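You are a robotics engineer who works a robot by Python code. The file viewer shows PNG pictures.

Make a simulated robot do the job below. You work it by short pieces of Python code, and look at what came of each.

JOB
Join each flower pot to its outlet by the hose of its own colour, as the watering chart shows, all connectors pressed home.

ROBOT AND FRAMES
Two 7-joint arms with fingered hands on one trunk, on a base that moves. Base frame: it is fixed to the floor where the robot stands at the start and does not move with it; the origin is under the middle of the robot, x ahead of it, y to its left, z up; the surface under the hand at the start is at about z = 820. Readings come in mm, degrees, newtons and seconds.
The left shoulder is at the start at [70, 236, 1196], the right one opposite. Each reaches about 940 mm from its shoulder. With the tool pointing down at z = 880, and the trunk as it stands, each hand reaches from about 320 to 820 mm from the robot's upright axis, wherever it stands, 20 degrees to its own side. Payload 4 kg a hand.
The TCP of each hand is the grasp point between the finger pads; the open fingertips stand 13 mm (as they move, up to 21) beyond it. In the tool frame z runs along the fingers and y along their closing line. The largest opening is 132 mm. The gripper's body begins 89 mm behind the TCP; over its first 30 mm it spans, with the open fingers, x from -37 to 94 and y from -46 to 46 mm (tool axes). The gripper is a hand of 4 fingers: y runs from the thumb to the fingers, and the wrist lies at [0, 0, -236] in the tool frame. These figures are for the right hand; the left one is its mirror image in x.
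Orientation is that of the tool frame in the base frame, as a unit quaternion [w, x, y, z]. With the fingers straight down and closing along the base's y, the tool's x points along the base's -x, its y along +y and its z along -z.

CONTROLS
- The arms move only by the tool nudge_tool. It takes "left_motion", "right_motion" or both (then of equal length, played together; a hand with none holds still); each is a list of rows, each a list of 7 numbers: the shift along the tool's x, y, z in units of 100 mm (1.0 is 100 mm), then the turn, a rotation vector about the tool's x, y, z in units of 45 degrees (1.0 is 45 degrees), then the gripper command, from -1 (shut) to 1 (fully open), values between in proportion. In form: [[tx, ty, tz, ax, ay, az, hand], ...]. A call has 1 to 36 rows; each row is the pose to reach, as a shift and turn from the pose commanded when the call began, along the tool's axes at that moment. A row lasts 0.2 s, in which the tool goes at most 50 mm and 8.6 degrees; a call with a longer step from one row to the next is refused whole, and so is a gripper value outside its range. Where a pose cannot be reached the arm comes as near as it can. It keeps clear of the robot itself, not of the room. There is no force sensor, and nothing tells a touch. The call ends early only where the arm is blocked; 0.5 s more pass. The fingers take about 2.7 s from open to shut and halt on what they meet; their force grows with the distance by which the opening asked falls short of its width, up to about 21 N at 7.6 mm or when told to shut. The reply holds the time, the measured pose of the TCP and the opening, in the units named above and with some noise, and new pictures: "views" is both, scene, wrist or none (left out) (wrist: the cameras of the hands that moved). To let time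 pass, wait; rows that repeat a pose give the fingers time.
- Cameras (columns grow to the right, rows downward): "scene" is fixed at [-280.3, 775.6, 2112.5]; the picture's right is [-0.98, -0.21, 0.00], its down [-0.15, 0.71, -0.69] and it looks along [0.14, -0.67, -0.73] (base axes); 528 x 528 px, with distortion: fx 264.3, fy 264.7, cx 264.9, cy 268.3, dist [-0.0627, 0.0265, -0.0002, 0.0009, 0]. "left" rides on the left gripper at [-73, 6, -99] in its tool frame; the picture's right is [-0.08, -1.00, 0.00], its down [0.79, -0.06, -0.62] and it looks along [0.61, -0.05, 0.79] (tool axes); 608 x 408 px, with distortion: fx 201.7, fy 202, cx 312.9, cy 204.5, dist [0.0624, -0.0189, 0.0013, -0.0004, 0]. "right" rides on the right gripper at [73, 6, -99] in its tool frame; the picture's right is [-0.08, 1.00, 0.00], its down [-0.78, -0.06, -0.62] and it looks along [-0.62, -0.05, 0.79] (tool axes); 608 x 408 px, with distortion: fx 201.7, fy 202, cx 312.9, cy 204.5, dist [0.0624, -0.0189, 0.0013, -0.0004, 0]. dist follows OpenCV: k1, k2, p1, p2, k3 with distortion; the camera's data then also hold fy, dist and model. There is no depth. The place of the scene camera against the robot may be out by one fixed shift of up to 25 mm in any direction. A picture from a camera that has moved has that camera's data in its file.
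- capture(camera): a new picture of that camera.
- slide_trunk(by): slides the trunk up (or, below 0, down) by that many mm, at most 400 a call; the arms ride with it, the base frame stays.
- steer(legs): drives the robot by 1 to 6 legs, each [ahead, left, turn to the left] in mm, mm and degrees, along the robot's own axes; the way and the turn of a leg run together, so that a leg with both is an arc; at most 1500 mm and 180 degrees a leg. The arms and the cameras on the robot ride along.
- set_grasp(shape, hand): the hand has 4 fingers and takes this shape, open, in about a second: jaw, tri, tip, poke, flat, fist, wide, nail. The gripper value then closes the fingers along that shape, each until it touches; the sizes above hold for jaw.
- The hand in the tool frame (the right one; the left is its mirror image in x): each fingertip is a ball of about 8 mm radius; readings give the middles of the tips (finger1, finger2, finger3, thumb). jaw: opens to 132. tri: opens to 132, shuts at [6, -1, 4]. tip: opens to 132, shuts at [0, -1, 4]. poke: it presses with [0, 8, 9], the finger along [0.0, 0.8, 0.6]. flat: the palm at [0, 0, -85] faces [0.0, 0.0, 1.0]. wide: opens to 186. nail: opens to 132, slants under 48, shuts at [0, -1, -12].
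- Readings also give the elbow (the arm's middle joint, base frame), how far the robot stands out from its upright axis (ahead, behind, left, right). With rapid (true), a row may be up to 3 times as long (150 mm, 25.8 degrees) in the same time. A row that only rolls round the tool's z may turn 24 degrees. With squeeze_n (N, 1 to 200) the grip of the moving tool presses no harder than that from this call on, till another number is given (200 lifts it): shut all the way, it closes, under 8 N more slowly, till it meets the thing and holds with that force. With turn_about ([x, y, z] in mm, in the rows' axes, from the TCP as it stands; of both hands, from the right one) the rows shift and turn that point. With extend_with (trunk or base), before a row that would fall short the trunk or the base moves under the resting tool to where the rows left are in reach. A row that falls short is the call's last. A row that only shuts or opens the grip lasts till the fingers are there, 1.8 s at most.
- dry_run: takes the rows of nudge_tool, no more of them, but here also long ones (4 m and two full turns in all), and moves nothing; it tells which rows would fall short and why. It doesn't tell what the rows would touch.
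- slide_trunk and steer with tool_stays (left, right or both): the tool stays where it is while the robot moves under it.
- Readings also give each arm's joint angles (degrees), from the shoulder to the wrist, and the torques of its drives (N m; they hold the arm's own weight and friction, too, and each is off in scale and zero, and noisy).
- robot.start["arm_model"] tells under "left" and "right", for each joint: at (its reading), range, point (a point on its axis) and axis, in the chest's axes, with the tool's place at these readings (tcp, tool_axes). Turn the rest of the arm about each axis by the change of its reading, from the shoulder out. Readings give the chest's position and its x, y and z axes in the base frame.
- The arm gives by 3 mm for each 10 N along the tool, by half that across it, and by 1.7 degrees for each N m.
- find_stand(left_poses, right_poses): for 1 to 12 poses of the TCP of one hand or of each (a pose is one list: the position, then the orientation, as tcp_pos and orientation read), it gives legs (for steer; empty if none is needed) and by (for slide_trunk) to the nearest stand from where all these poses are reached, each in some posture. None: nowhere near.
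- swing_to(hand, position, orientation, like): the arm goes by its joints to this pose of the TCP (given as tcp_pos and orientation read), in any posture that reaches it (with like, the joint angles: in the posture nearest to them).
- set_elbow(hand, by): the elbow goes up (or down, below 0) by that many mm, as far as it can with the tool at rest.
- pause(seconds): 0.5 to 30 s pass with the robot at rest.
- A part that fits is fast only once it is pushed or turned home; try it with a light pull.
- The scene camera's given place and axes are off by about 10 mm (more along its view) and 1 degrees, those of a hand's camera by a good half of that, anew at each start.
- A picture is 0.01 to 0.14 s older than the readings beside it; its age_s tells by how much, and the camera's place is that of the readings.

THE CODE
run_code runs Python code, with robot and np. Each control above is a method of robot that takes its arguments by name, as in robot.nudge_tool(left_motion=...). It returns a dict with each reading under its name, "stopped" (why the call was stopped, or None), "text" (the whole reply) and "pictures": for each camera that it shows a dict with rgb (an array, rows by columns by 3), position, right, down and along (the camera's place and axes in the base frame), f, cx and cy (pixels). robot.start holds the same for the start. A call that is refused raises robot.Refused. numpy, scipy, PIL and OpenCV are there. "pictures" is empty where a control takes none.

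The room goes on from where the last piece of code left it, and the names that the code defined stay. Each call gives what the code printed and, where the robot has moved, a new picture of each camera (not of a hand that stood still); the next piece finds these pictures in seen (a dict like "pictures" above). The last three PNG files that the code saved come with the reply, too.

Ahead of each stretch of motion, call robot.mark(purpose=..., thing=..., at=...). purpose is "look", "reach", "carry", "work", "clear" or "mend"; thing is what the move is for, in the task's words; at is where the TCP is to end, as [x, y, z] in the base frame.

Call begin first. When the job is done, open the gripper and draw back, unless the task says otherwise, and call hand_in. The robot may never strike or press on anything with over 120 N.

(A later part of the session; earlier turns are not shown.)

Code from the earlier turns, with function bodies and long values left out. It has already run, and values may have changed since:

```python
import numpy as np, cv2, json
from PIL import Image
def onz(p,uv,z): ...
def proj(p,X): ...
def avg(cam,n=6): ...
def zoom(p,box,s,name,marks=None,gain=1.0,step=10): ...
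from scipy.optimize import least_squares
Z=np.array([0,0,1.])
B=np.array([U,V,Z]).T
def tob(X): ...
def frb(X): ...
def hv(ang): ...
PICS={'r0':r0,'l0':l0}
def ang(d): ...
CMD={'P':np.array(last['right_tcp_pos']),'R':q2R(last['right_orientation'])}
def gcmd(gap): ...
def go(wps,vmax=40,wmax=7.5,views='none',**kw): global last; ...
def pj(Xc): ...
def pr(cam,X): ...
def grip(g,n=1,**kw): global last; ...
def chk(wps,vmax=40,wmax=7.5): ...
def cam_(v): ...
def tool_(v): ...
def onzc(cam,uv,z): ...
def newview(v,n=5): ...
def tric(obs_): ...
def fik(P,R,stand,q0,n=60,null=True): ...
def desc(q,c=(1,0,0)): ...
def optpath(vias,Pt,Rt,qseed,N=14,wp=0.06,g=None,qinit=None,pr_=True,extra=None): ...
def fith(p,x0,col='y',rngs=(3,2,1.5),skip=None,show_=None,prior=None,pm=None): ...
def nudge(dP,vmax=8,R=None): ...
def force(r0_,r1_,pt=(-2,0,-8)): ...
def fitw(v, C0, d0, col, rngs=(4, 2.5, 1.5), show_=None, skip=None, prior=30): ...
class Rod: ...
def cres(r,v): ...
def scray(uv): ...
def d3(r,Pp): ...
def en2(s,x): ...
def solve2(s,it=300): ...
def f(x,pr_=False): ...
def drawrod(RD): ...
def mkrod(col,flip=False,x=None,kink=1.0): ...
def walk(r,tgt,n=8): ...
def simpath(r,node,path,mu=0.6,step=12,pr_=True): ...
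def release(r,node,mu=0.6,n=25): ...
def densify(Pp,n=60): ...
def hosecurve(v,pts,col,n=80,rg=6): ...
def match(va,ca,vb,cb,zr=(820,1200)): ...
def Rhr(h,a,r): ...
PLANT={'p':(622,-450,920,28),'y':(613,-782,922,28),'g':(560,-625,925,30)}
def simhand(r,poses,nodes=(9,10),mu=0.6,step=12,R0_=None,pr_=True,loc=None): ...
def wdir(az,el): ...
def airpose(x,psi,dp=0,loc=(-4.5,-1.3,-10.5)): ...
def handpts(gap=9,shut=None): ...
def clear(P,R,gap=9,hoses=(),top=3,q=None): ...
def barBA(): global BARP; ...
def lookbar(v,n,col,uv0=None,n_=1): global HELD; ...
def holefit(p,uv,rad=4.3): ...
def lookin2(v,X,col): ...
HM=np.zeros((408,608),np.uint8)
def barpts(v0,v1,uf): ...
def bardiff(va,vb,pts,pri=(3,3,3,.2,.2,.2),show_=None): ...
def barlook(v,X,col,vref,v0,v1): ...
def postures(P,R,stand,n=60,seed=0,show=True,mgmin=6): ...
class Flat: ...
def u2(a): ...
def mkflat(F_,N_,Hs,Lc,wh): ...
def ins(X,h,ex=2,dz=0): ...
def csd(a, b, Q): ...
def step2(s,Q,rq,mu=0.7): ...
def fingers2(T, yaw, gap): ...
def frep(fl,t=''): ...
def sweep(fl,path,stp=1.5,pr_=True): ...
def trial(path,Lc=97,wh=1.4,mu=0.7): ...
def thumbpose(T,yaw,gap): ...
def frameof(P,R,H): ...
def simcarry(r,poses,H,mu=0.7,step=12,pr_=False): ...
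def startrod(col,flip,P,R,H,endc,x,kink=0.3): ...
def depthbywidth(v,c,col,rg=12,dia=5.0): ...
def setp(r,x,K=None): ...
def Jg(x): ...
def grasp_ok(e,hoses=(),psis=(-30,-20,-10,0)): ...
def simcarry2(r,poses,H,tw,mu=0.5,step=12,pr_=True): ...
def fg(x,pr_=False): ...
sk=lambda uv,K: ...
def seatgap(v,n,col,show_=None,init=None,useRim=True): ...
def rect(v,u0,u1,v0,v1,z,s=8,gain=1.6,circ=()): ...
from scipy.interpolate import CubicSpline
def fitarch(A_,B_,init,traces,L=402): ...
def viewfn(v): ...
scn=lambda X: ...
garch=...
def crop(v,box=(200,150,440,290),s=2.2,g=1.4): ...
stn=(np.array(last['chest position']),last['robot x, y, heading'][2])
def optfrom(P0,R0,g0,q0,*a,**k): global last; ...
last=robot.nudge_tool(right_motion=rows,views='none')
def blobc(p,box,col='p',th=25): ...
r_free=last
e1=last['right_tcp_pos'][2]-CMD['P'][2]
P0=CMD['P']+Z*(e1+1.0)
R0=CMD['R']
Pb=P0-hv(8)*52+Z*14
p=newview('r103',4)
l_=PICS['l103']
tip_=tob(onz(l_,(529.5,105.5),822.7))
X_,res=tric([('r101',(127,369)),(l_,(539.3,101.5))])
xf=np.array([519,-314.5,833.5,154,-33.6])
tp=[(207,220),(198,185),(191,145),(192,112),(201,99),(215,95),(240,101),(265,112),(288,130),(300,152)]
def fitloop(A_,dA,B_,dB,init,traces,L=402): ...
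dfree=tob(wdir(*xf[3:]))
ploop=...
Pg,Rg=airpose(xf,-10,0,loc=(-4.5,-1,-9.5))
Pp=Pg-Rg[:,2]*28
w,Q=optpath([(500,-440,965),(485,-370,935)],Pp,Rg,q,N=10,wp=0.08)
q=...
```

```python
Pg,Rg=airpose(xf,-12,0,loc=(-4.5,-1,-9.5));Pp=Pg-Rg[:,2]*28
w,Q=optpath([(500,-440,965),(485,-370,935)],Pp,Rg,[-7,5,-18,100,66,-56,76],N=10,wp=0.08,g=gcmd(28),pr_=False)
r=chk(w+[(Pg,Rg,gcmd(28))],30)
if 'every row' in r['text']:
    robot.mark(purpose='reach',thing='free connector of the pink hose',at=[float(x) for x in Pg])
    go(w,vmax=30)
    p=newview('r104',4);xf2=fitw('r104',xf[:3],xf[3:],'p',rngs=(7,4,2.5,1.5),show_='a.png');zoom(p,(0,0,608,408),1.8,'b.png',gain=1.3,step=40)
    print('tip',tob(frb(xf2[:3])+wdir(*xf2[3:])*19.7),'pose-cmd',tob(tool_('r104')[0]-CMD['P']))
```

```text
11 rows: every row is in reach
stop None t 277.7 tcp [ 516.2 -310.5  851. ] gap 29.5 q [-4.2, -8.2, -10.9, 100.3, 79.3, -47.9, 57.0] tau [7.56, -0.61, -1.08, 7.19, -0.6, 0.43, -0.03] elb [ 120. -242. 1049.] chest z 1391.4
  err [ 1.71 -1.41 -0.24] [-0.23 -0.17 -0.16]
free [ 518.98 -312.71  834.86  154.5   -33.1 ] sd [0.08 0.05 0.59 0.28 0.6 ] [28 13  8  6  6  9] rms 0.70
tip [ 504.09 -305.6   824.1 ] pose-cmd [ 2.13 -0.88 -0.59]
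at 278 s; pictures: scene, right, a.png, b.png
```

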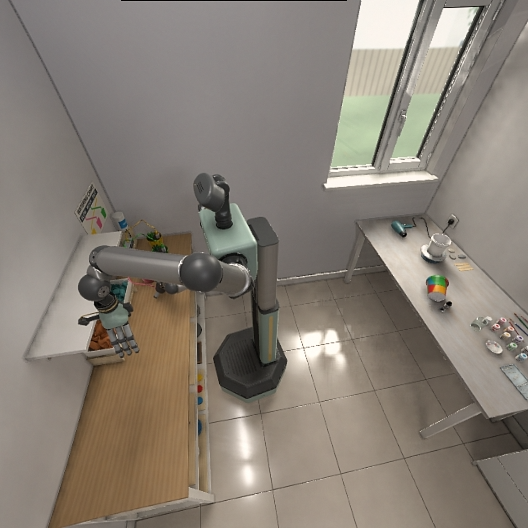

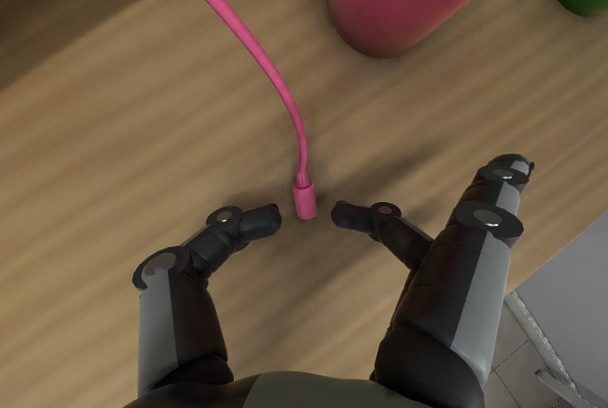

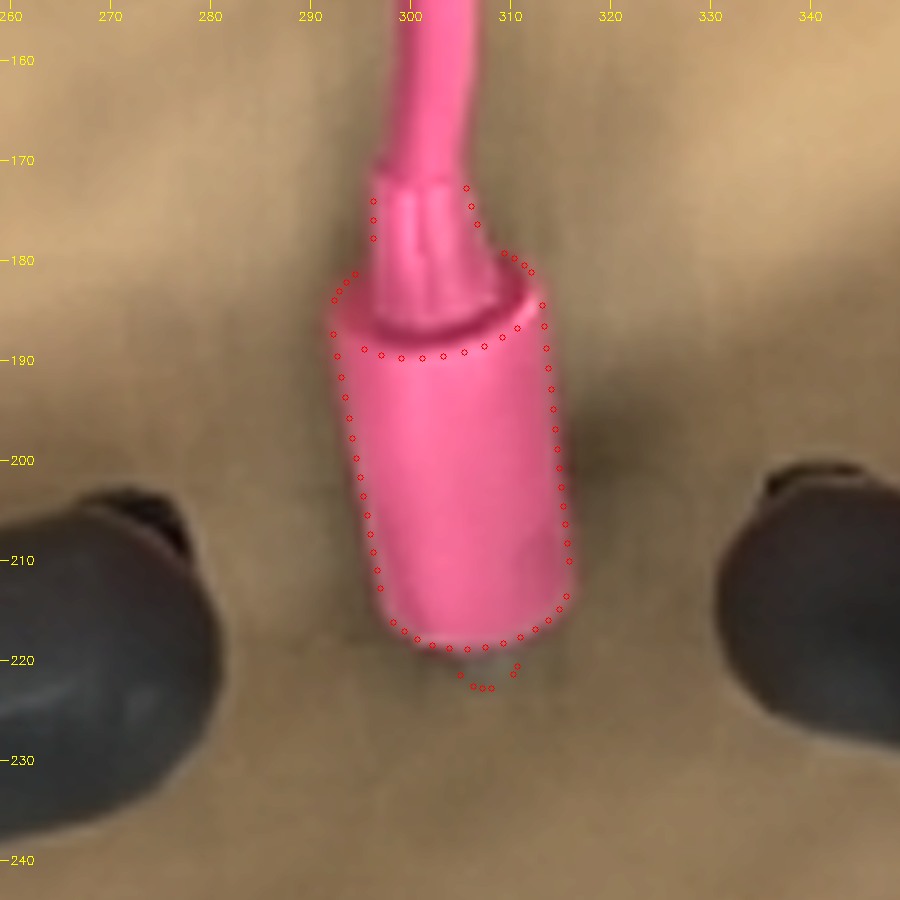

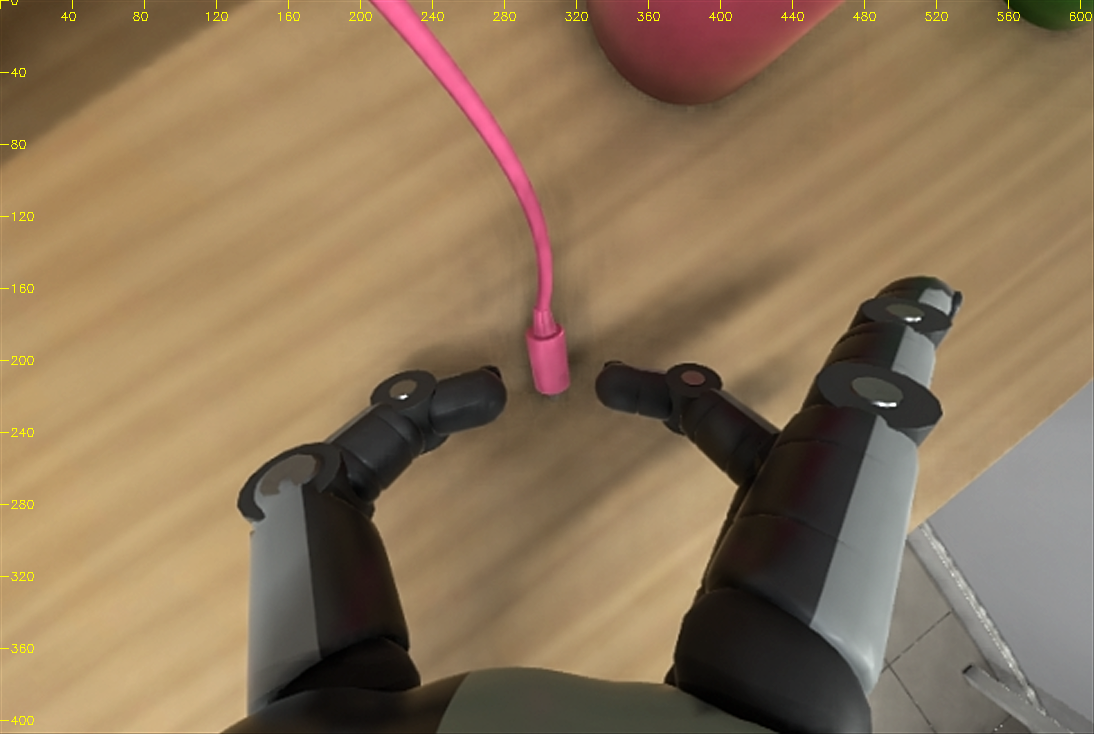

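```python
xf=xf2.copy();xf[2]-=1.4
Pg,Rg=airpose(xf,-12,0,loc=(-4.7,-0.8,-9.8));Pg=Pg-0.7*frb([2.0,-1.1,-0.4])
r_free=last
go([(Pg-Rg[:,2]*9,Rg,gcmd(27)),(Pg,Rg,gcmd(26))],vmax=10);force(r_free,last)
p=newview('r105',4);H=fith(p,[-4,-1,-10.5,180,0],col='p',show_='a.png',rngs=(5,2.5,1.5))
```

```text
stop None t 278.9 tcp [ 528.  -319.   827.8] gap 26.3 q [-4.0, -8.0, -7.7, 96.0, 71.4, -48.3, 63.0] tau [7.71, -0.7, -1.73, 7.76, -0.55, 0.5, -0.07] elb [ 119. -243. 1048.] chest z 1392.7
  err [ 3.47 -0.62 -0.61] [ 0.04 -0.04 -0.44]
force on hand [ 1.1 -0.9 -2.3]
held [ -3.45   0.69 -11.4  180.48   0.66] sd [0.33 0.05 0.33 0.48 0.2 ] tip [-25.66   0.95 -11.59] n [28 13  8  1  6  9] rms 0.59
at 279 s; pictures: scene, right, a.png
```

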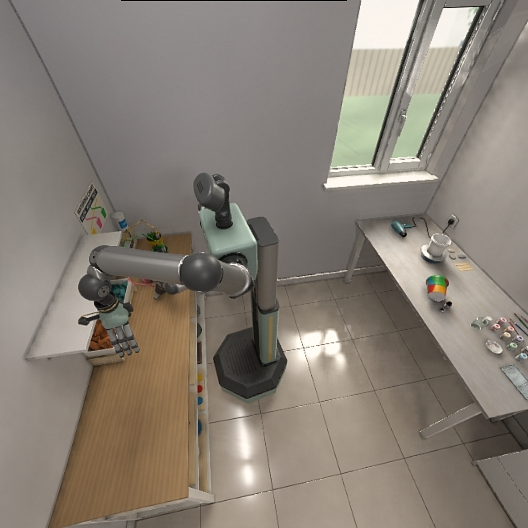

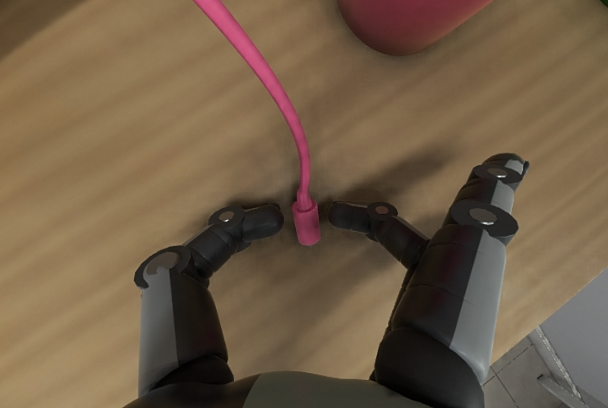

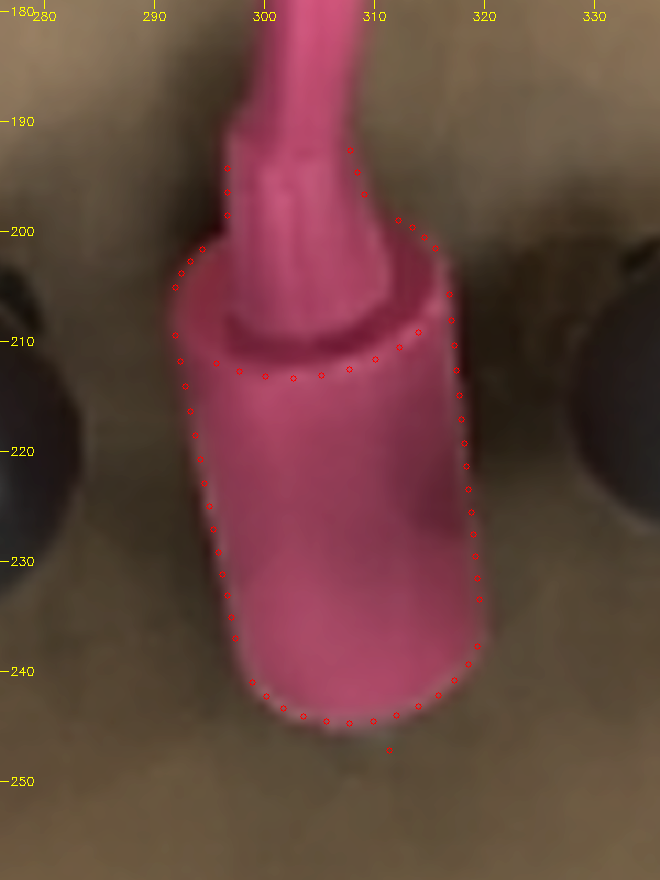

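```python
grip(-1,n=3);force(r_free,last)
p=newview('r106',4);H=fith(p,[-3.8,-0.5,-11,180.5,0],col='p',show_='a.png',rngs=(3,2,1.5),prior=[3,3,3,5,5]);HELD=H.copy()
XS=frb([742.5,-541.4,959.4]);pcon=np.linspace([578.3,-451.7,925],[580,-452,1030],12)
gc=np.linspace([742,-616,960],[742,-616,992],6)
for h in (-42,-46,-50,-55):
    Pt,Rt=ins(XS,h,3,22)
    q,e,mg,J=fik(Pt,Rt,stn,[24,5,7,50,54,9,104])
    print(h,desc(q),round(e,1),round(mg));print('   ',clear(Pt-Z*32,Rt,9,[garch,pcon,gc],6,q));print('   ',clear(Pt-Z*32,Rt,30,[garch,pcon,gc],5,q))
```

```text
stop None t 281.0 tcp [ 528.  -318.9  827.9] gap 8.6 q [-4.0, -8.0, -7.8, 96.1, 71.4, -48.3, 63.0] tau [8.31, -1.17, -1.46, 7.02, -0.44, 0.51, -0.16] elb [ 119. -243. 1048.] chest z 1392.7
[[22.8, 81.5, 2.3], [0.3, 10.7, -11.5], [-23.1, 82.2, 1.8], [-0.9, -15.2, -12.9]]
force on hand [ 0.8 -0.1 -0.9]
held [ -3.43  -0.79 -11.73 180.98   1.62] sd [0.4  0.07 0.4  0.41 0.22] tip [-25.63  -0.17 -12.11] n [14 13  8  7  6  9] rms 0.84
-42 [13.  8. 10. 70. 41.  1. 98.] tcp [ 749. -549. 1008.] z az -42 el -0 pin az 56 el -90 elbow [ 239. -328. 1066.] j5 [ 515. -338. 1009.] j6 [ 573. -391. 1008.] 0.0 31
    [('pplant', -19, [-42, 0, -140]), ('hose1', 6, [0, 0, -195]), ('bar', 6, [0, -41, -28]), ('ppot', 12, [-42, 0, -140]), ('psock', 26, [0, 0, -195]), ('hose0', 29, [23, 78, 4])]
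    [('pplant', -19, [-42, 0, -140]), ('hose1', 6, [0, 0, -195]), ('bar', 7, [0, -50, -28]), ('ppot', 12, [-42, 0, -140]), ('psock', 26, [0, 0, -195])]
-46 [17.  6. 10. 67. 45.  2. 96.] tcp [ 748. -549. 1008.] z az -46 el -0 pin az 50 el -90 elbow [ 254. -314. 1071.] j5 [ 530. -323. 1011.] j6 [ 584. -379. 1008.] 0.0 29
    [('pplant', -14, [-42, 0, -140]), ('bar', 6, [0, -41, -28]), ('ppot', 12, [-42, 0, -140]), ('hose1', 19, [0, 0, -195]), ('psock', 32, [-20, 24, -145]), ('hose0', 33, [23, 78, 4])]
    [('pplant', -14, [-42, 0, -140]), ('bar', 7, [0, -50, -28]), ('ppot', 12, [-42, 0, -140]), ('hose1', 19, [0, 0, -195]), ('psock', 32, [-20, 24, -145])]
-50 [20.  3. 12. 63. 48.  5. 95.] tcp [ 748. -550. 1008.] z az -50 el -0 pin az 45 el -90 elbow [ 271. -299. 1078.] j5 [ 546. -308. 1015.] j6 [ 596. -369. 1008.] 0.0 26
    [('pplant', -9, [-20, 24, -145]), ('bar', 6, [0, -47, -37]), ('ppot', 12, [-42, 0, -140]), ('hose1', 32, [0, 0, -195]), ('hose0', 36, [23, 78, 4]), ('psock', 37, [-20, 24, -145])]
    [('pplant', -9, [-20, 24, -145]), ('bar', 8, [0, -50, -28]), ('ppot', 12, [-42, 0, -140]), ('hose1', 32, [0, 0, -195]), ('psock', 37, [-20, 24, -145])]
-55 [25.  0. 16. 58. 51. 10. 93.] tcp [ 747. -550. 1008.] z az -55 el -0 pin az 38 el -90 elbow [ 295. -278. 1091.] j5 [ 568. -293. 1021.] j6 [ 612. -357. 1008.] 0.0 23
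    [('pplant', -5, [-20, 24, -145]), ('bar', 6, [0, -47, -37]), ('ppot', 12, [-42, 0, -140]), ('bins', 33, [0, 0, -195]), ('hose0', 40, [23, 78, 4]), ('hose1', 42, [20, 24, -145])]
    [('pplant', -5, [-20, 24, -145]), ('bar', 9, [0, 22, -12]), ('ppot', 12, [-42, 0, -140]), ('bins', 33, [0, 0, -195]), ('hose1', 42, [20, 24, -145])]
at 281 s; pictures: scene, right, a.png
```

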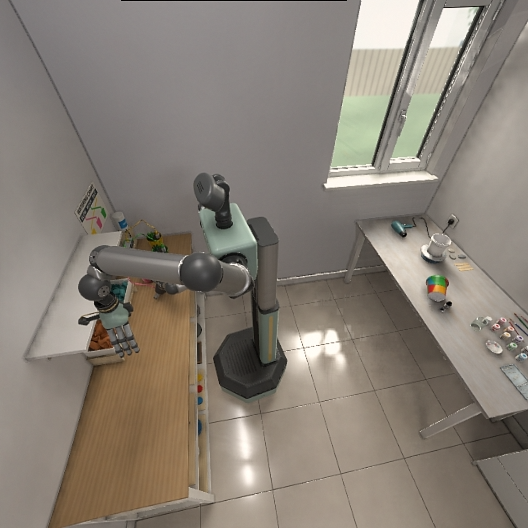

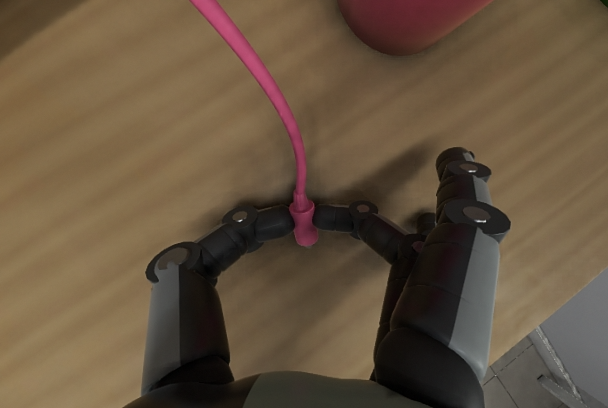

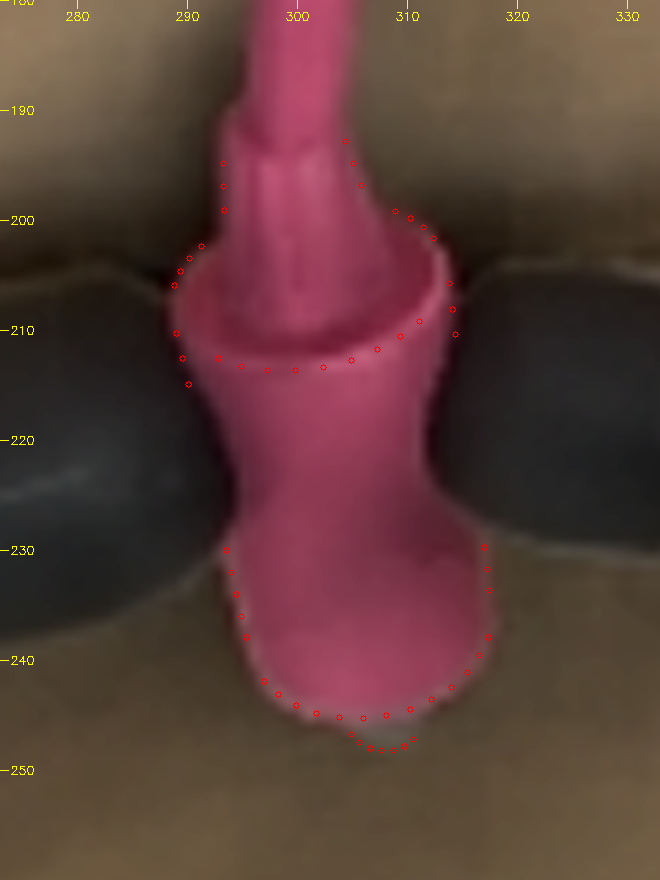

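```python
def cropc(v,X,r=30,s=9,g=1.6):
    c=pr(cam_(v),frb(X))[0].astype(int);zoom(PICS[v],(c[0]-r,c[1]-r,c[0]+r,c[1]+r),s,'t.png',gain=g,step=10);im=np.array(Image.open('t.png')).copy();cv2.putText(im,v,(400,520),0,1,(255,255,0),2);return im
vs=[]
for v in PICS:
    if v.startswith('r'):
        c=cam_(v);Xc=(frb([620,-450,910])-c[0])@c[1];q=pj(Xc[None])[0]
        if Xc[2]>0 and 30<q[0]<578 and 30<q[1]<378 and not HM[int(q[1]),int(q[0])] and Xc[2]<330: vs.append((v,int(Xc[2]),tob(c[0]).round().tolist()))
print(vs)
Image.fromarray(np.vstack([np.hstack([cropc(v,[620,-450,910]) for v in pp]) for pp in (('r103','r97'),('r84','r96'))])).save('a.png')
```

```text
[('r7', 263, [400.0, -415.0, 1118.0]), ('r8', 103, [539.0, -151.0, 1005.0]), ('r13', 99, [536.0, -143.0, 988.0]), ('r14', 248, [393.0, -404.0, 1097.0]), ('r32', 226, [356.0, -599.0, 1147.0]), ('r46', 287, [418.0, -688.0, 1172.0]), ('r71', 192, [417.0, -598.0, 1050.0]), ('r73', 281, [422.0, -659.0, 1044.0]), ('r74', 274, [420.0, -660.0, 1029.0]), ('r75', 269, [421.0, -659.0, 1023.0]), ('r76', 265, [420.0, -659.0, 1014.0]), ('r77', 267, [421.0, -660.0, 1017.0]), ('r78', 266, [419.0, -657.0, 1015.0]), ('r79', 302, [378.0, -657.0, 1050.0]), ('r80', 60, [456.0, -496.0, 981.0]), ('r95', 172, [507.0, 102.0, 920.0])]
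at 281 s; pictures: t.png, a.png
```

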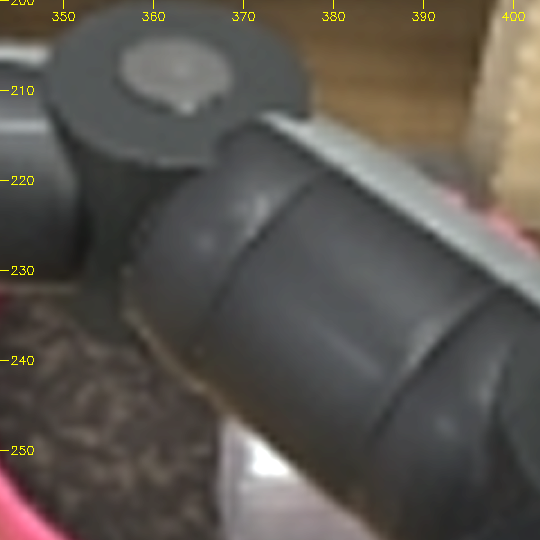

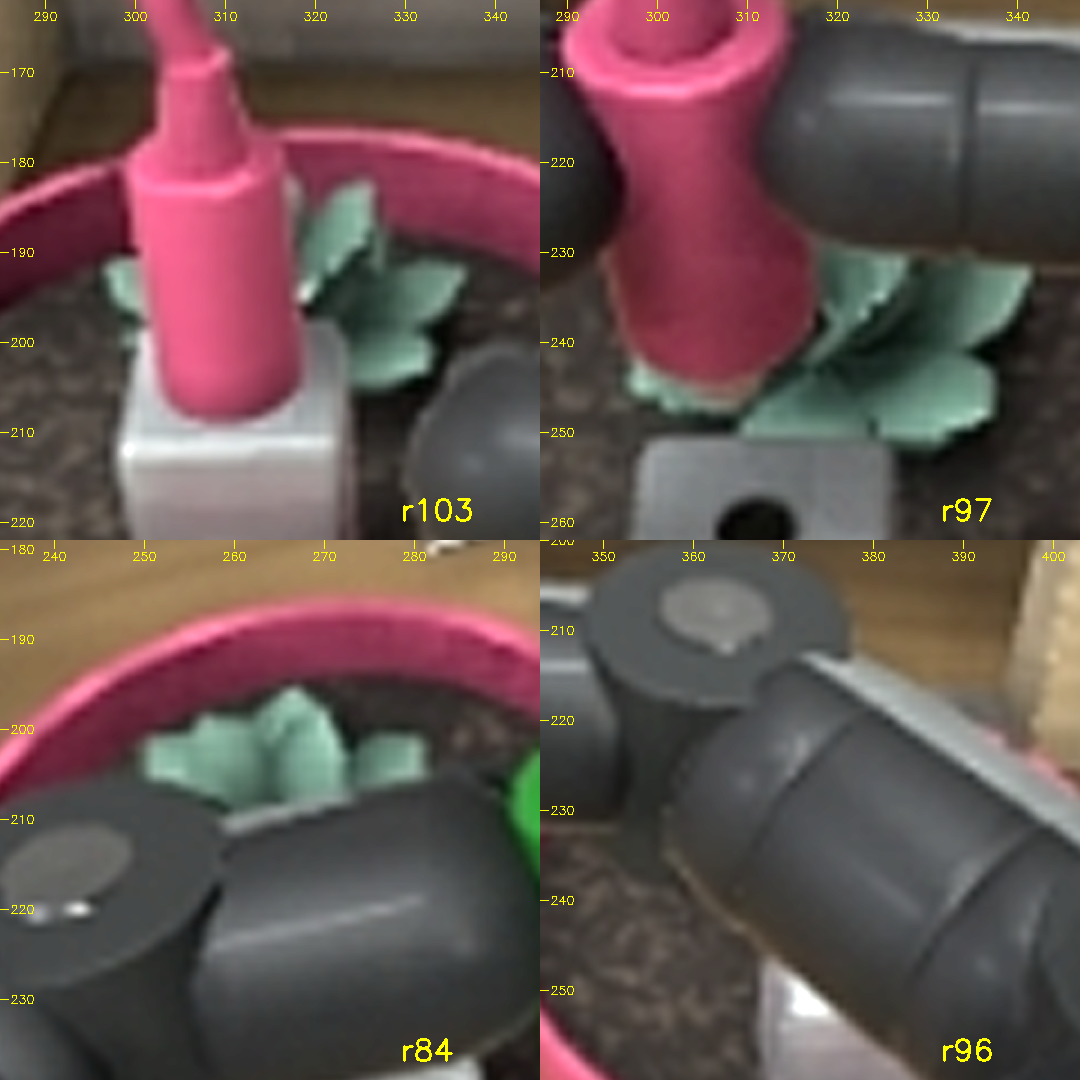

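```python
Image.fromarray(np.vstack([np.hstack([cropc(v,[620,-450,910]) for v in pp]) for pp in (('r71','r76'),('r14','r32'))])).save('a.png')
for v,uv in (('r103',(325,182)),('r84',(266,195.5))):
    print(v,[tob(onzc(cam_(v),uv,z)).round().tolist() for z in (905,915,925,935)])
print(tric([('r103',(336.5,191.5)),('r97',(341.5,232))]),tric([('r103',(333,201)),('r97',(337.5,245))]))
X_,_=tric([('r103',(336.5,191.5)),('r97',(341.5,232))]);print(tob(X_))
```

```text
r103 [[649.0, -457.0, 905.0], [633.0, -459.0, 915.0], [618.0, -461.0, 925.0], [602.0, -463.0, 935.0]]
r84 [[643.0, -457.0, 905.0], [636.0, -457.0, 915.0], [628.0, -457.0, 925.0], [621.0, -457.0, 935.0]]
(array([ 759.7 , -185.98,  908.86]), [0.3, 0.3]) (array([ 746.6 , -188.28,  905.42]), [0.3, 0.3])
[ 623.38 -472.37  908.86]
at 281 s; pictures: t.png, a.png
```

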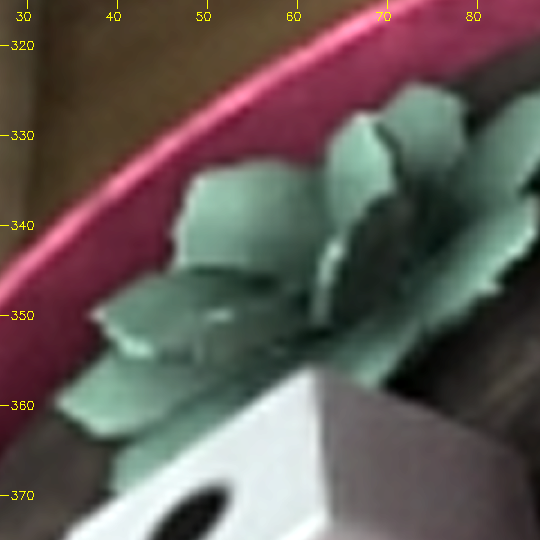

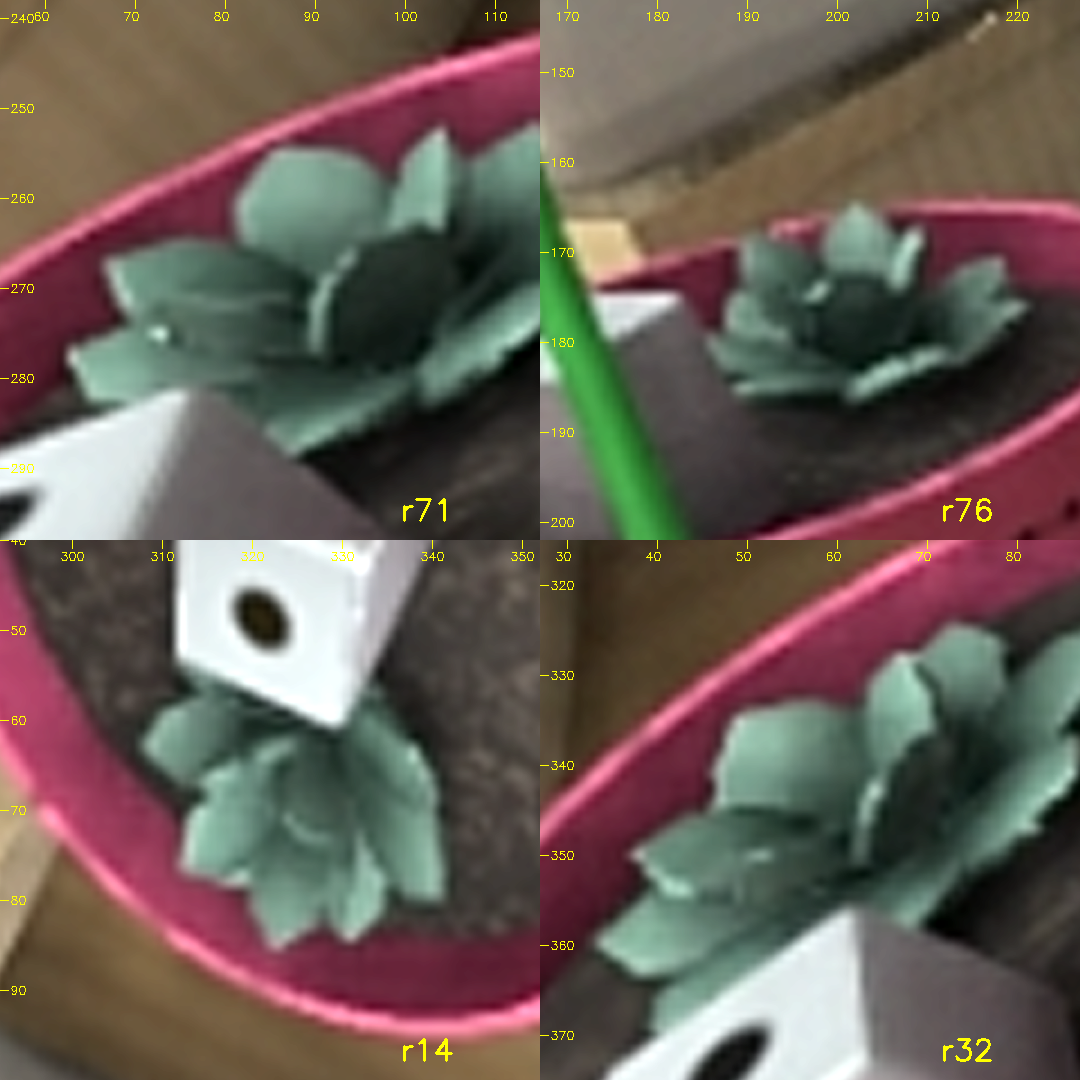

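```python
PLANT['p']=(620,-450,896,25)
Pt,Rt=ins(XS,-52,3,18)
qS=fik(Pt,Rt,stn,[20,5,10,62,48,5,95])[0]
w,Q=optpath([(522,-312,895),(548,-305,970),(605,-305,1010),(668,-335,1016),(718,-400,1012),(742,-480,1006)],Pt,Rt,qS,N=21,wp=0.14,pr_=False)
for (P,R,g),q in zip(w,Q): print(tob(P).round(),q.round(),'h %.0f el %.0f'%(ang(R[:,2]),np.degrees(np.arcsin(R[2,2]))),clear(P,R,9,[garch,pcon],3,q))
print(clear(Pt,Rt,9,[garch,pcon],4,qS),clear(Pt-Z*28,Rt,9,[garch,pcon],4,qS))
chk(w,30);
```

```text
[ 522. -318.  848.] [ -8.   3. -17. 103.  70. -54.  71.] h -38 el -52 [('bench', 14, [-23, 78, 4]), ('ppot', 57, [23, 78, 4]), ('psock', 70, [23, 78, 4])]
[ 519. -314.  870.] [-11.  10. -23. 109.  70. -56.  76.] h -31 el -50 [('bench', 33, [-23, 78, 4]), ('ppot', 55, [23, 78, 4]), ('psock', 71, [23, 78, 4])]
[ 519. -311.  893.] [-12.  15. -26. 114.  70. -56.  79.] h -27 el -47 [('ppot', 51, [23, 78, 4]), ('bench', 52, [-23, 78, 4]), ('psock', 71, [23, 78, 4])]
[ 527. -309.  918.] [-12.  18. -28. 117.  70. -55.  81.] h -23 el -44 [('ppot', 50, [23, 78, 4]), ('psock', 67, [23, 78, 4]), ('bench', 74, [-23, 78, 4])]
[ 536. -307.  943.] [-12.  19. -29. 120.  70. -53.  82.] h -21 el -40 [('ppot', 59, [23, 78, 4]), ('psock', 70, [23, 78, 4]), ('hose1', 74, [23, 78, 4])]
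[ 547. -305.  967.] [-12.  19. -29. 122.  70. -51.  82.] h -19 el -36 [('ppot', 65, [-23, 78, 4]), ('hose1', 70, [23, 78, 4]), ('psock', 79, [23, 78, 4])]
[ 564. -305.  982.] [-10.  18. -28. 121.  69. -49.  83.] h -20 el -33 [('hose1', 60, [23, 103, -12]), ('ppot', 62, [-23, 78, 4]), ('psock', 78, [-23, 78, 4])]
[ 583. -304.  995.] [ -8.  17. -28. 119.  68. -46.  83.] h -20 el -30 [('hose1', 50, [23, 103, -12]), ('ppot', 64, [-23, 78, 4]), ('psock', 76, [-23, 103, -12])]
[ 604. -305. 1008.] [ -6.  15. -26. 117.  67. -43.  83.] h -21 el -27 [('hose1', 42, [23, 103, -12]), ('ppot', 71, [-23, 78, 4]), ('psock', 76, [-23, 103, -12])]
[ 624. -315. 1010.] [ -4.  13. -24. 113.  65. -40.  84.] h -23 el -24 [('hose1', 32, [23, 103, -12]), ('psock', 70, [-23, 103, -12]), ('ppot', 72, [-23, 78, 4])]
[ 645. -325. 1012.] [ -2.  11. -22. 109.  63. -37.  85.] h -26 el -22 [('hose1', 28, [23, 103, -12]), ('psock', 67, [-23, 103, -12]), ('bins', 69, [0, -36, -20])]
[ 666. -336. 1014.] [  1.   9. -20. 104.  61. -33.  86.] h -28 el -19 [('hose1', 30, [-23, 103, -12]), ('bins', 63, [0, -29, -18]), ('psock', 66, [-23, 103, -12])]
[ 683. -356. 1013.] [  3.   8. -17.  99.  60. -29.  87.] h -31 el -17 [('hose1', 28, [-23, 103, -12]), ('bins', 59, [0, -14, -13]), ('pplant', 65, [-23, 103, -12])]
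[ 700. -378. 1012.] [  5.   6. -13.  94.  58. -25.  88.] h -34 el -15 [('hose1', 35, [-23, 95, -22]), ('bins', 57, [0, -29, -18]), ('pplant', 63, [-23, 103, -12])]
[ 715. -400. 1010.] [  8.   5. -10.  89.  56. -21.  89.] h -36 el -13 [('hose1', 43, [-23, 79, -41]), ('bins', 54, [-20, -24, -105]), ('bar', 62, [-23, 78, 4])]
[ 725. -427. 1008.] [ 10.   4.  -6.  84.  55. -17.  90.] h -39 el -10 [('bins', 42, [-20, -24, -105]), ('hose1', 46, [-23, 62, -61]), ('bar', 47, [-23, 78, 4])]
[ 733. -454. 1006.] [ 12.   4.  -2.  79.  53. -12.  91.] h -42 el -8 [('bins', 35, [-20, -24, -105]), ('bar', 41, [-23, 78, 4]), ('hose0', 44, [23, 103, -12])]
[ 740. -480. 1005.] [14.  3.  2. 74. 52. -7. 92.] h -45 el -6 [('hose0', 33, [23, 103, -12]), ('bar', 36, [-23, 78, 4]), ('bins', 36, [-20, -24, -125])]
[ 743. -504. 1004.] [17.  2.  6. 70. 51. -2. 93.] h -47 el -4 [('hose0', 28, [23, 78, 4]), ('bar', 34, [-23, 78, 4]), ('bins', 37, [-20, -24, -145])]
[ 745. -527. 1004.] [19.  2. 10. 65. 50.  3. 93.] h -50 el -2 [('hose0', 20, [23, 78, 4]), ('bar', 34, [-23, 78, 4]), ('hose1', 34, [20, 24, -145])]
[('hose0', 17, [23, 78, 4]), ('bar', 33, [-23, 78, 4]), ('pplant', 36, [-42, 0, -140]), ('hose1', 36, [20, 24, -145])] [('bar', 6, [0, -47, -37]), ('ppot', 12, [-42, 0, -140]), ('pplant', 14, [-42, 0, -140]), ('hose1', 37, [20, 24, -145])]
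18 rows: every row is in reach
at 281 s; pictures: scene
```

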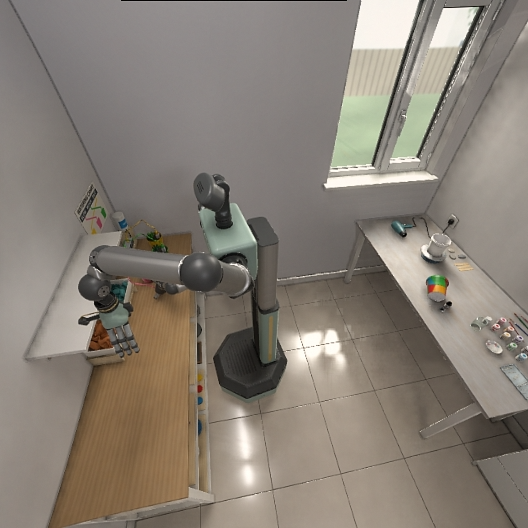

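```python
w,Q=optpath([(522,-312,895),(548,-303,972),(612,-298,1012),(686,-318,1020),(730,-388,1015),(746,-478,1006)],Pt,Rt,qS,N=21,wp=0.14,pr_=False)
for (P,R,g),q in zip(w,Q): print(tob(P).round(),q.round(),'h %.0f el %.0f'%(ang(R[:,2]),np.degrees(np.arcsin(R[2,2]))),clear(P,R,9,[garch,pcon],2,q))
r=chk(w,30)
if 'every row' in r['text']:
    robot.mark(purpose='carry',thing='pink hose connector to the SLOW outlet',at=[float(x) for x in Pt])
    go(w[:10],vmax=28)
    p=newview('r107',2);H=fith(p,HELD,col='p',prior=[3,3,3,5,5]);zoom(p,(0,0,608,408),1.8,'b.png',gain=1.3,step=40)
```

```text
[ 522. -318.  848.] [ -8.   3. -17. 103.  70. -54.  70.] h -38 el -52 [('bench', 14, [-23, 78, 4]), ('ppot', 57, [23, 78, 4])]
[ 519. -314.  870.] [-11.  10. -23. 109.  70. -56.  76.] h -31 el -50 [('bench', 33, [-23, 78, 4]), ('ppot', 55, [23, 78, 4])]
[ 519. -311.  893.] [-12.  15. -26. 114.  70. -56.  79.] h -27 el -47 [('ppot', 51, [23, 78, 4]), ('bench', 52, [-23, 78, 4])]
[ 527. -309.  919.] [-12.  17. -28. 117.  70. -55.  81.] h -23 el -44 [('ppot', 50, [23, 78, 4]), ('psock', 67, [23, 78, 4])]
[ 536. -306.  944.] [-12.  19. -29. 120.  70. -53.  82.] h -21 el -40 [('ppot', 60, [23, 78, 4]), ('psock', 71, [23, 78, 4])]
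[ 547. -303.  969.] [-12.  19. -29. 122.  70. -51.  82.] h -19 el -36 [('ppot', 66, [-23, 78, 4]), ('hose1', 70, [23, 103, -12])]
[ 566. -301.  984.] [-10.  18. -29. 121.  69. -49.  82.] h -19 el -33 [('hose1', 60, [23, 103, -12]), ('ppot', 64, [-23, 78, 4])]
[ 588. -299.  997.] [ -7.  16. -28. 119.  68. -46.  83.] h -20 el -30 [('hose1', 51, [23, 103, -12]), ('ppot', 66, [-23, 78, 4])]
[ 611. -298. 1010.] [ -5.  14. -27. 116.  66. -43.  83.] h -20 el -27 [('hose1', 47, [23, 103, -12]), ('ppot', 73, [-23, 78, 4])]
[ 634. -304. 1013.] [ -2.  12. -25. 112.  64. -40.  84.] h -23 el -24 [('hose1', 43, [23, 103, -12]), ('ppot', 74, [-23, 78, 4])]
[ 659. -311. 1015.] [  1.  10. -23. 107.  62. -37.  85.] h -25 el -22 [('hose1', 48, [23, 103, -12]), ('shelf', 67, [76, 6, -105])]
[ 683. -319. 1018.] [  4.   8. -20. 102.  60. -33.  86.] h -27 el -19 [('hose1', 54, [-23, 103, -12]), ('bins', 58, [-23, 78, 4])]
[ 699. -341. 1017.] [  5.   7. -17.  97.  59. -29.  87.] h -30 el -17 [('hose1', 50, [-23, 103, -12]), ('bins', 62, [0, 11, -12])]
[ 714. -365. 1015.] [  7.   5. -14.  92.  57. -25.  88.] h -33 el -15 [('hose1', 53, [-23, 95, -22]), ('bins', 60, [0, -14, -13])]
[ 727. -388. 1013.] [  9.   4. -10.  87.  56. -21.  89.] h -36 el -13 [('bins', 52, [-20, -24, -105]), ('hose1', 58, [-23, 87, -32])]
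[ 734. -418. 1010.] [ 11.   4.  -6.  83.  54. -17.  90.] h -39 el -10 [('bins', 42, [-20, -24, -105]), ('bar', 42, [-23, 78, 4])]
[ 740. -449. 1007.] [ 13.   3.  -2.  78.  53. -12.  91.] h -42 el -8 [('bins', 34, [-20, -24, -105]), ('bar', 35, [-23, 78, 4])]
[ 744. -478. 1005.] [15.  3.  2. 74. 52. -7. 92.] h -45 el -6 [('bar', 32, [-23, 78, 4]), ('hose0', 33, [23, 103, -12])]
[ 746. -502. 1004.] [17.  2.  6. 69. 51. -2. 93.] h -47 el -4 [('hose0', 29, [23, 78, 4]), ('bar', 32, [-23, 78, 4])]
[ 746. -526. 1004.] [19.  2. 10. 65. 50.  3. 93.] h -50 el -2 [('hose0', 20, [23, 78, 4]), ('bar', 32, [-23, 78, 4])]
19 rows: every row is in reach
stop None t 283.4 tcp [ 638.8 -304.8 1014.7] gap 8.5 q [-5.8, -1.9, -11.8, 113.2, 52.5, -33.8, 75.8] tau [8.39, 0.68, 0.17, 7.6, -0.91, 0.76, -0.06] elb [ 113. -282. 1042.] chest z 1392.3
  err [ 4.41 -0.57  1.87] [ 0.02 -0.08 -0.31]
held [ -3.81  -0.86 -11.14 181.39   1.28] sd [0.47 0.08 0.46 0.47 0.21] tip [-26.01  -0.36 -11.68] n [13 13  6  8  6  9] rms 0.87
at 283 s; pictures: scene, right, b.png
```

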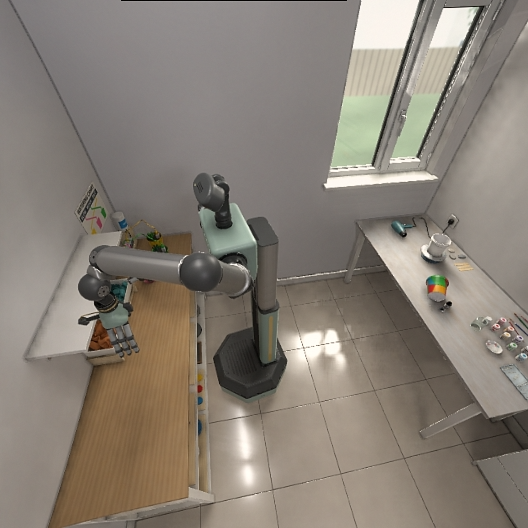

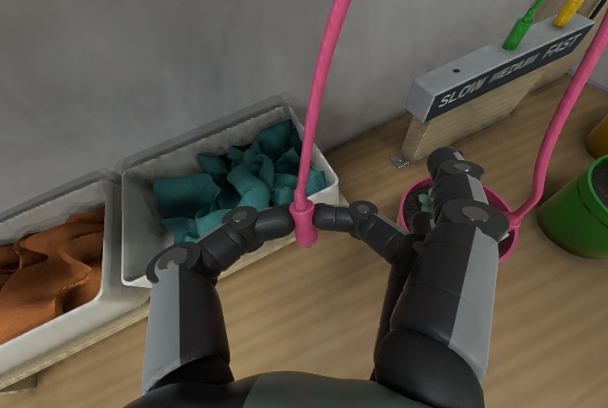

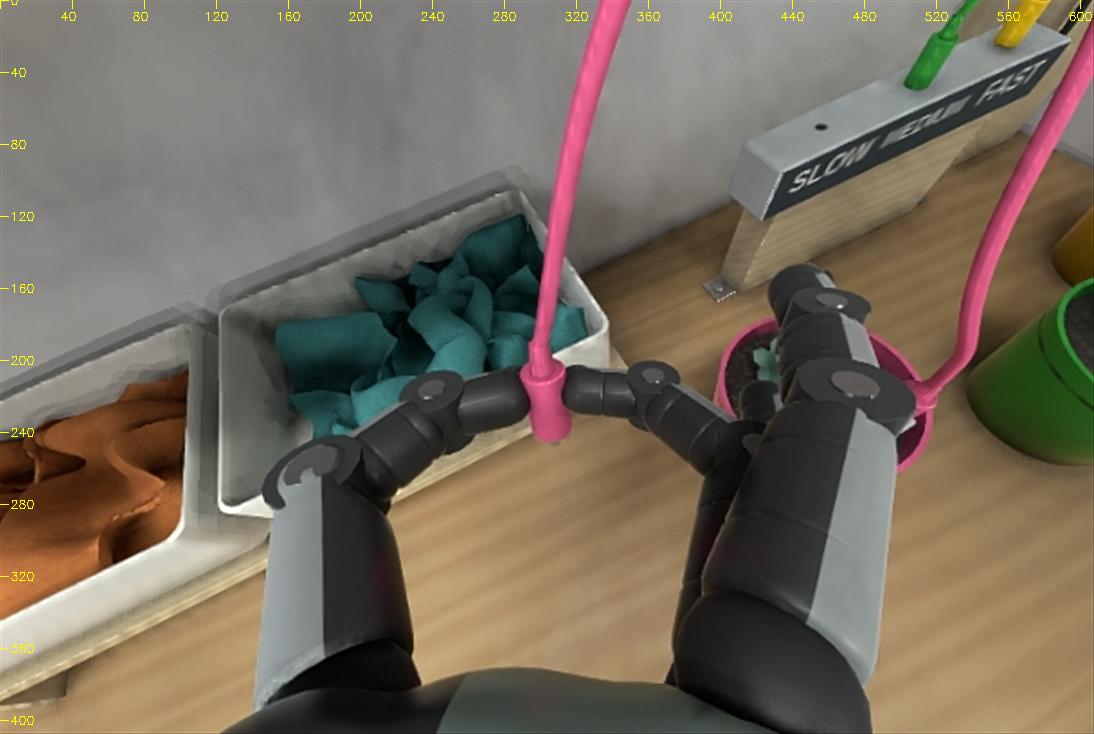

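```python
HELD=H.copy();go(w[10:],vmax=26)
BARP['slow']=XS
d,H=lookbar('r108','slow','p',n_=3)
zoom(PICS['r108'],(0,0,608,408),1.8,'c.png',gain=1.4,step=40);print('pose-cmd',tob(tool_('r108')[0]-CMD['P']))
```

```text
stop None t 286.8 tcp [ 747.8 -550.2 1002.8] gap 8.6 q [21.6, 6.4, 5.3, 58.6, 54.9, 2.2, 100.7] tau [15.85, 5.82, -0.24, 7.92, 0.17, 0.81, -0.09] elb [ 283. -311. 1080.] chest z 1391.5
  err [ 0.61 -1.09 -1.27] [ 0.17 -0.18 -0.29]
held [ -4.45  -0.96 -10.32 180.39   1.41] sd [0.39 0.07 0.39 0.5  0.23] tip [-26.65  -0.41 -10.47] n [13  9  6  0  6  9] rms 0.73
hole seen [ 742.32 -541.33  959.4 ] px [309.88 261.9 ] pred [309.75 261.72]
hole - tip [  0.12   0.8  -16.78]
pose-cmd [ 0.86 -1.73 -1.24]
at 287 s; pictures: scene, right, a.png, b.png, c.png
```

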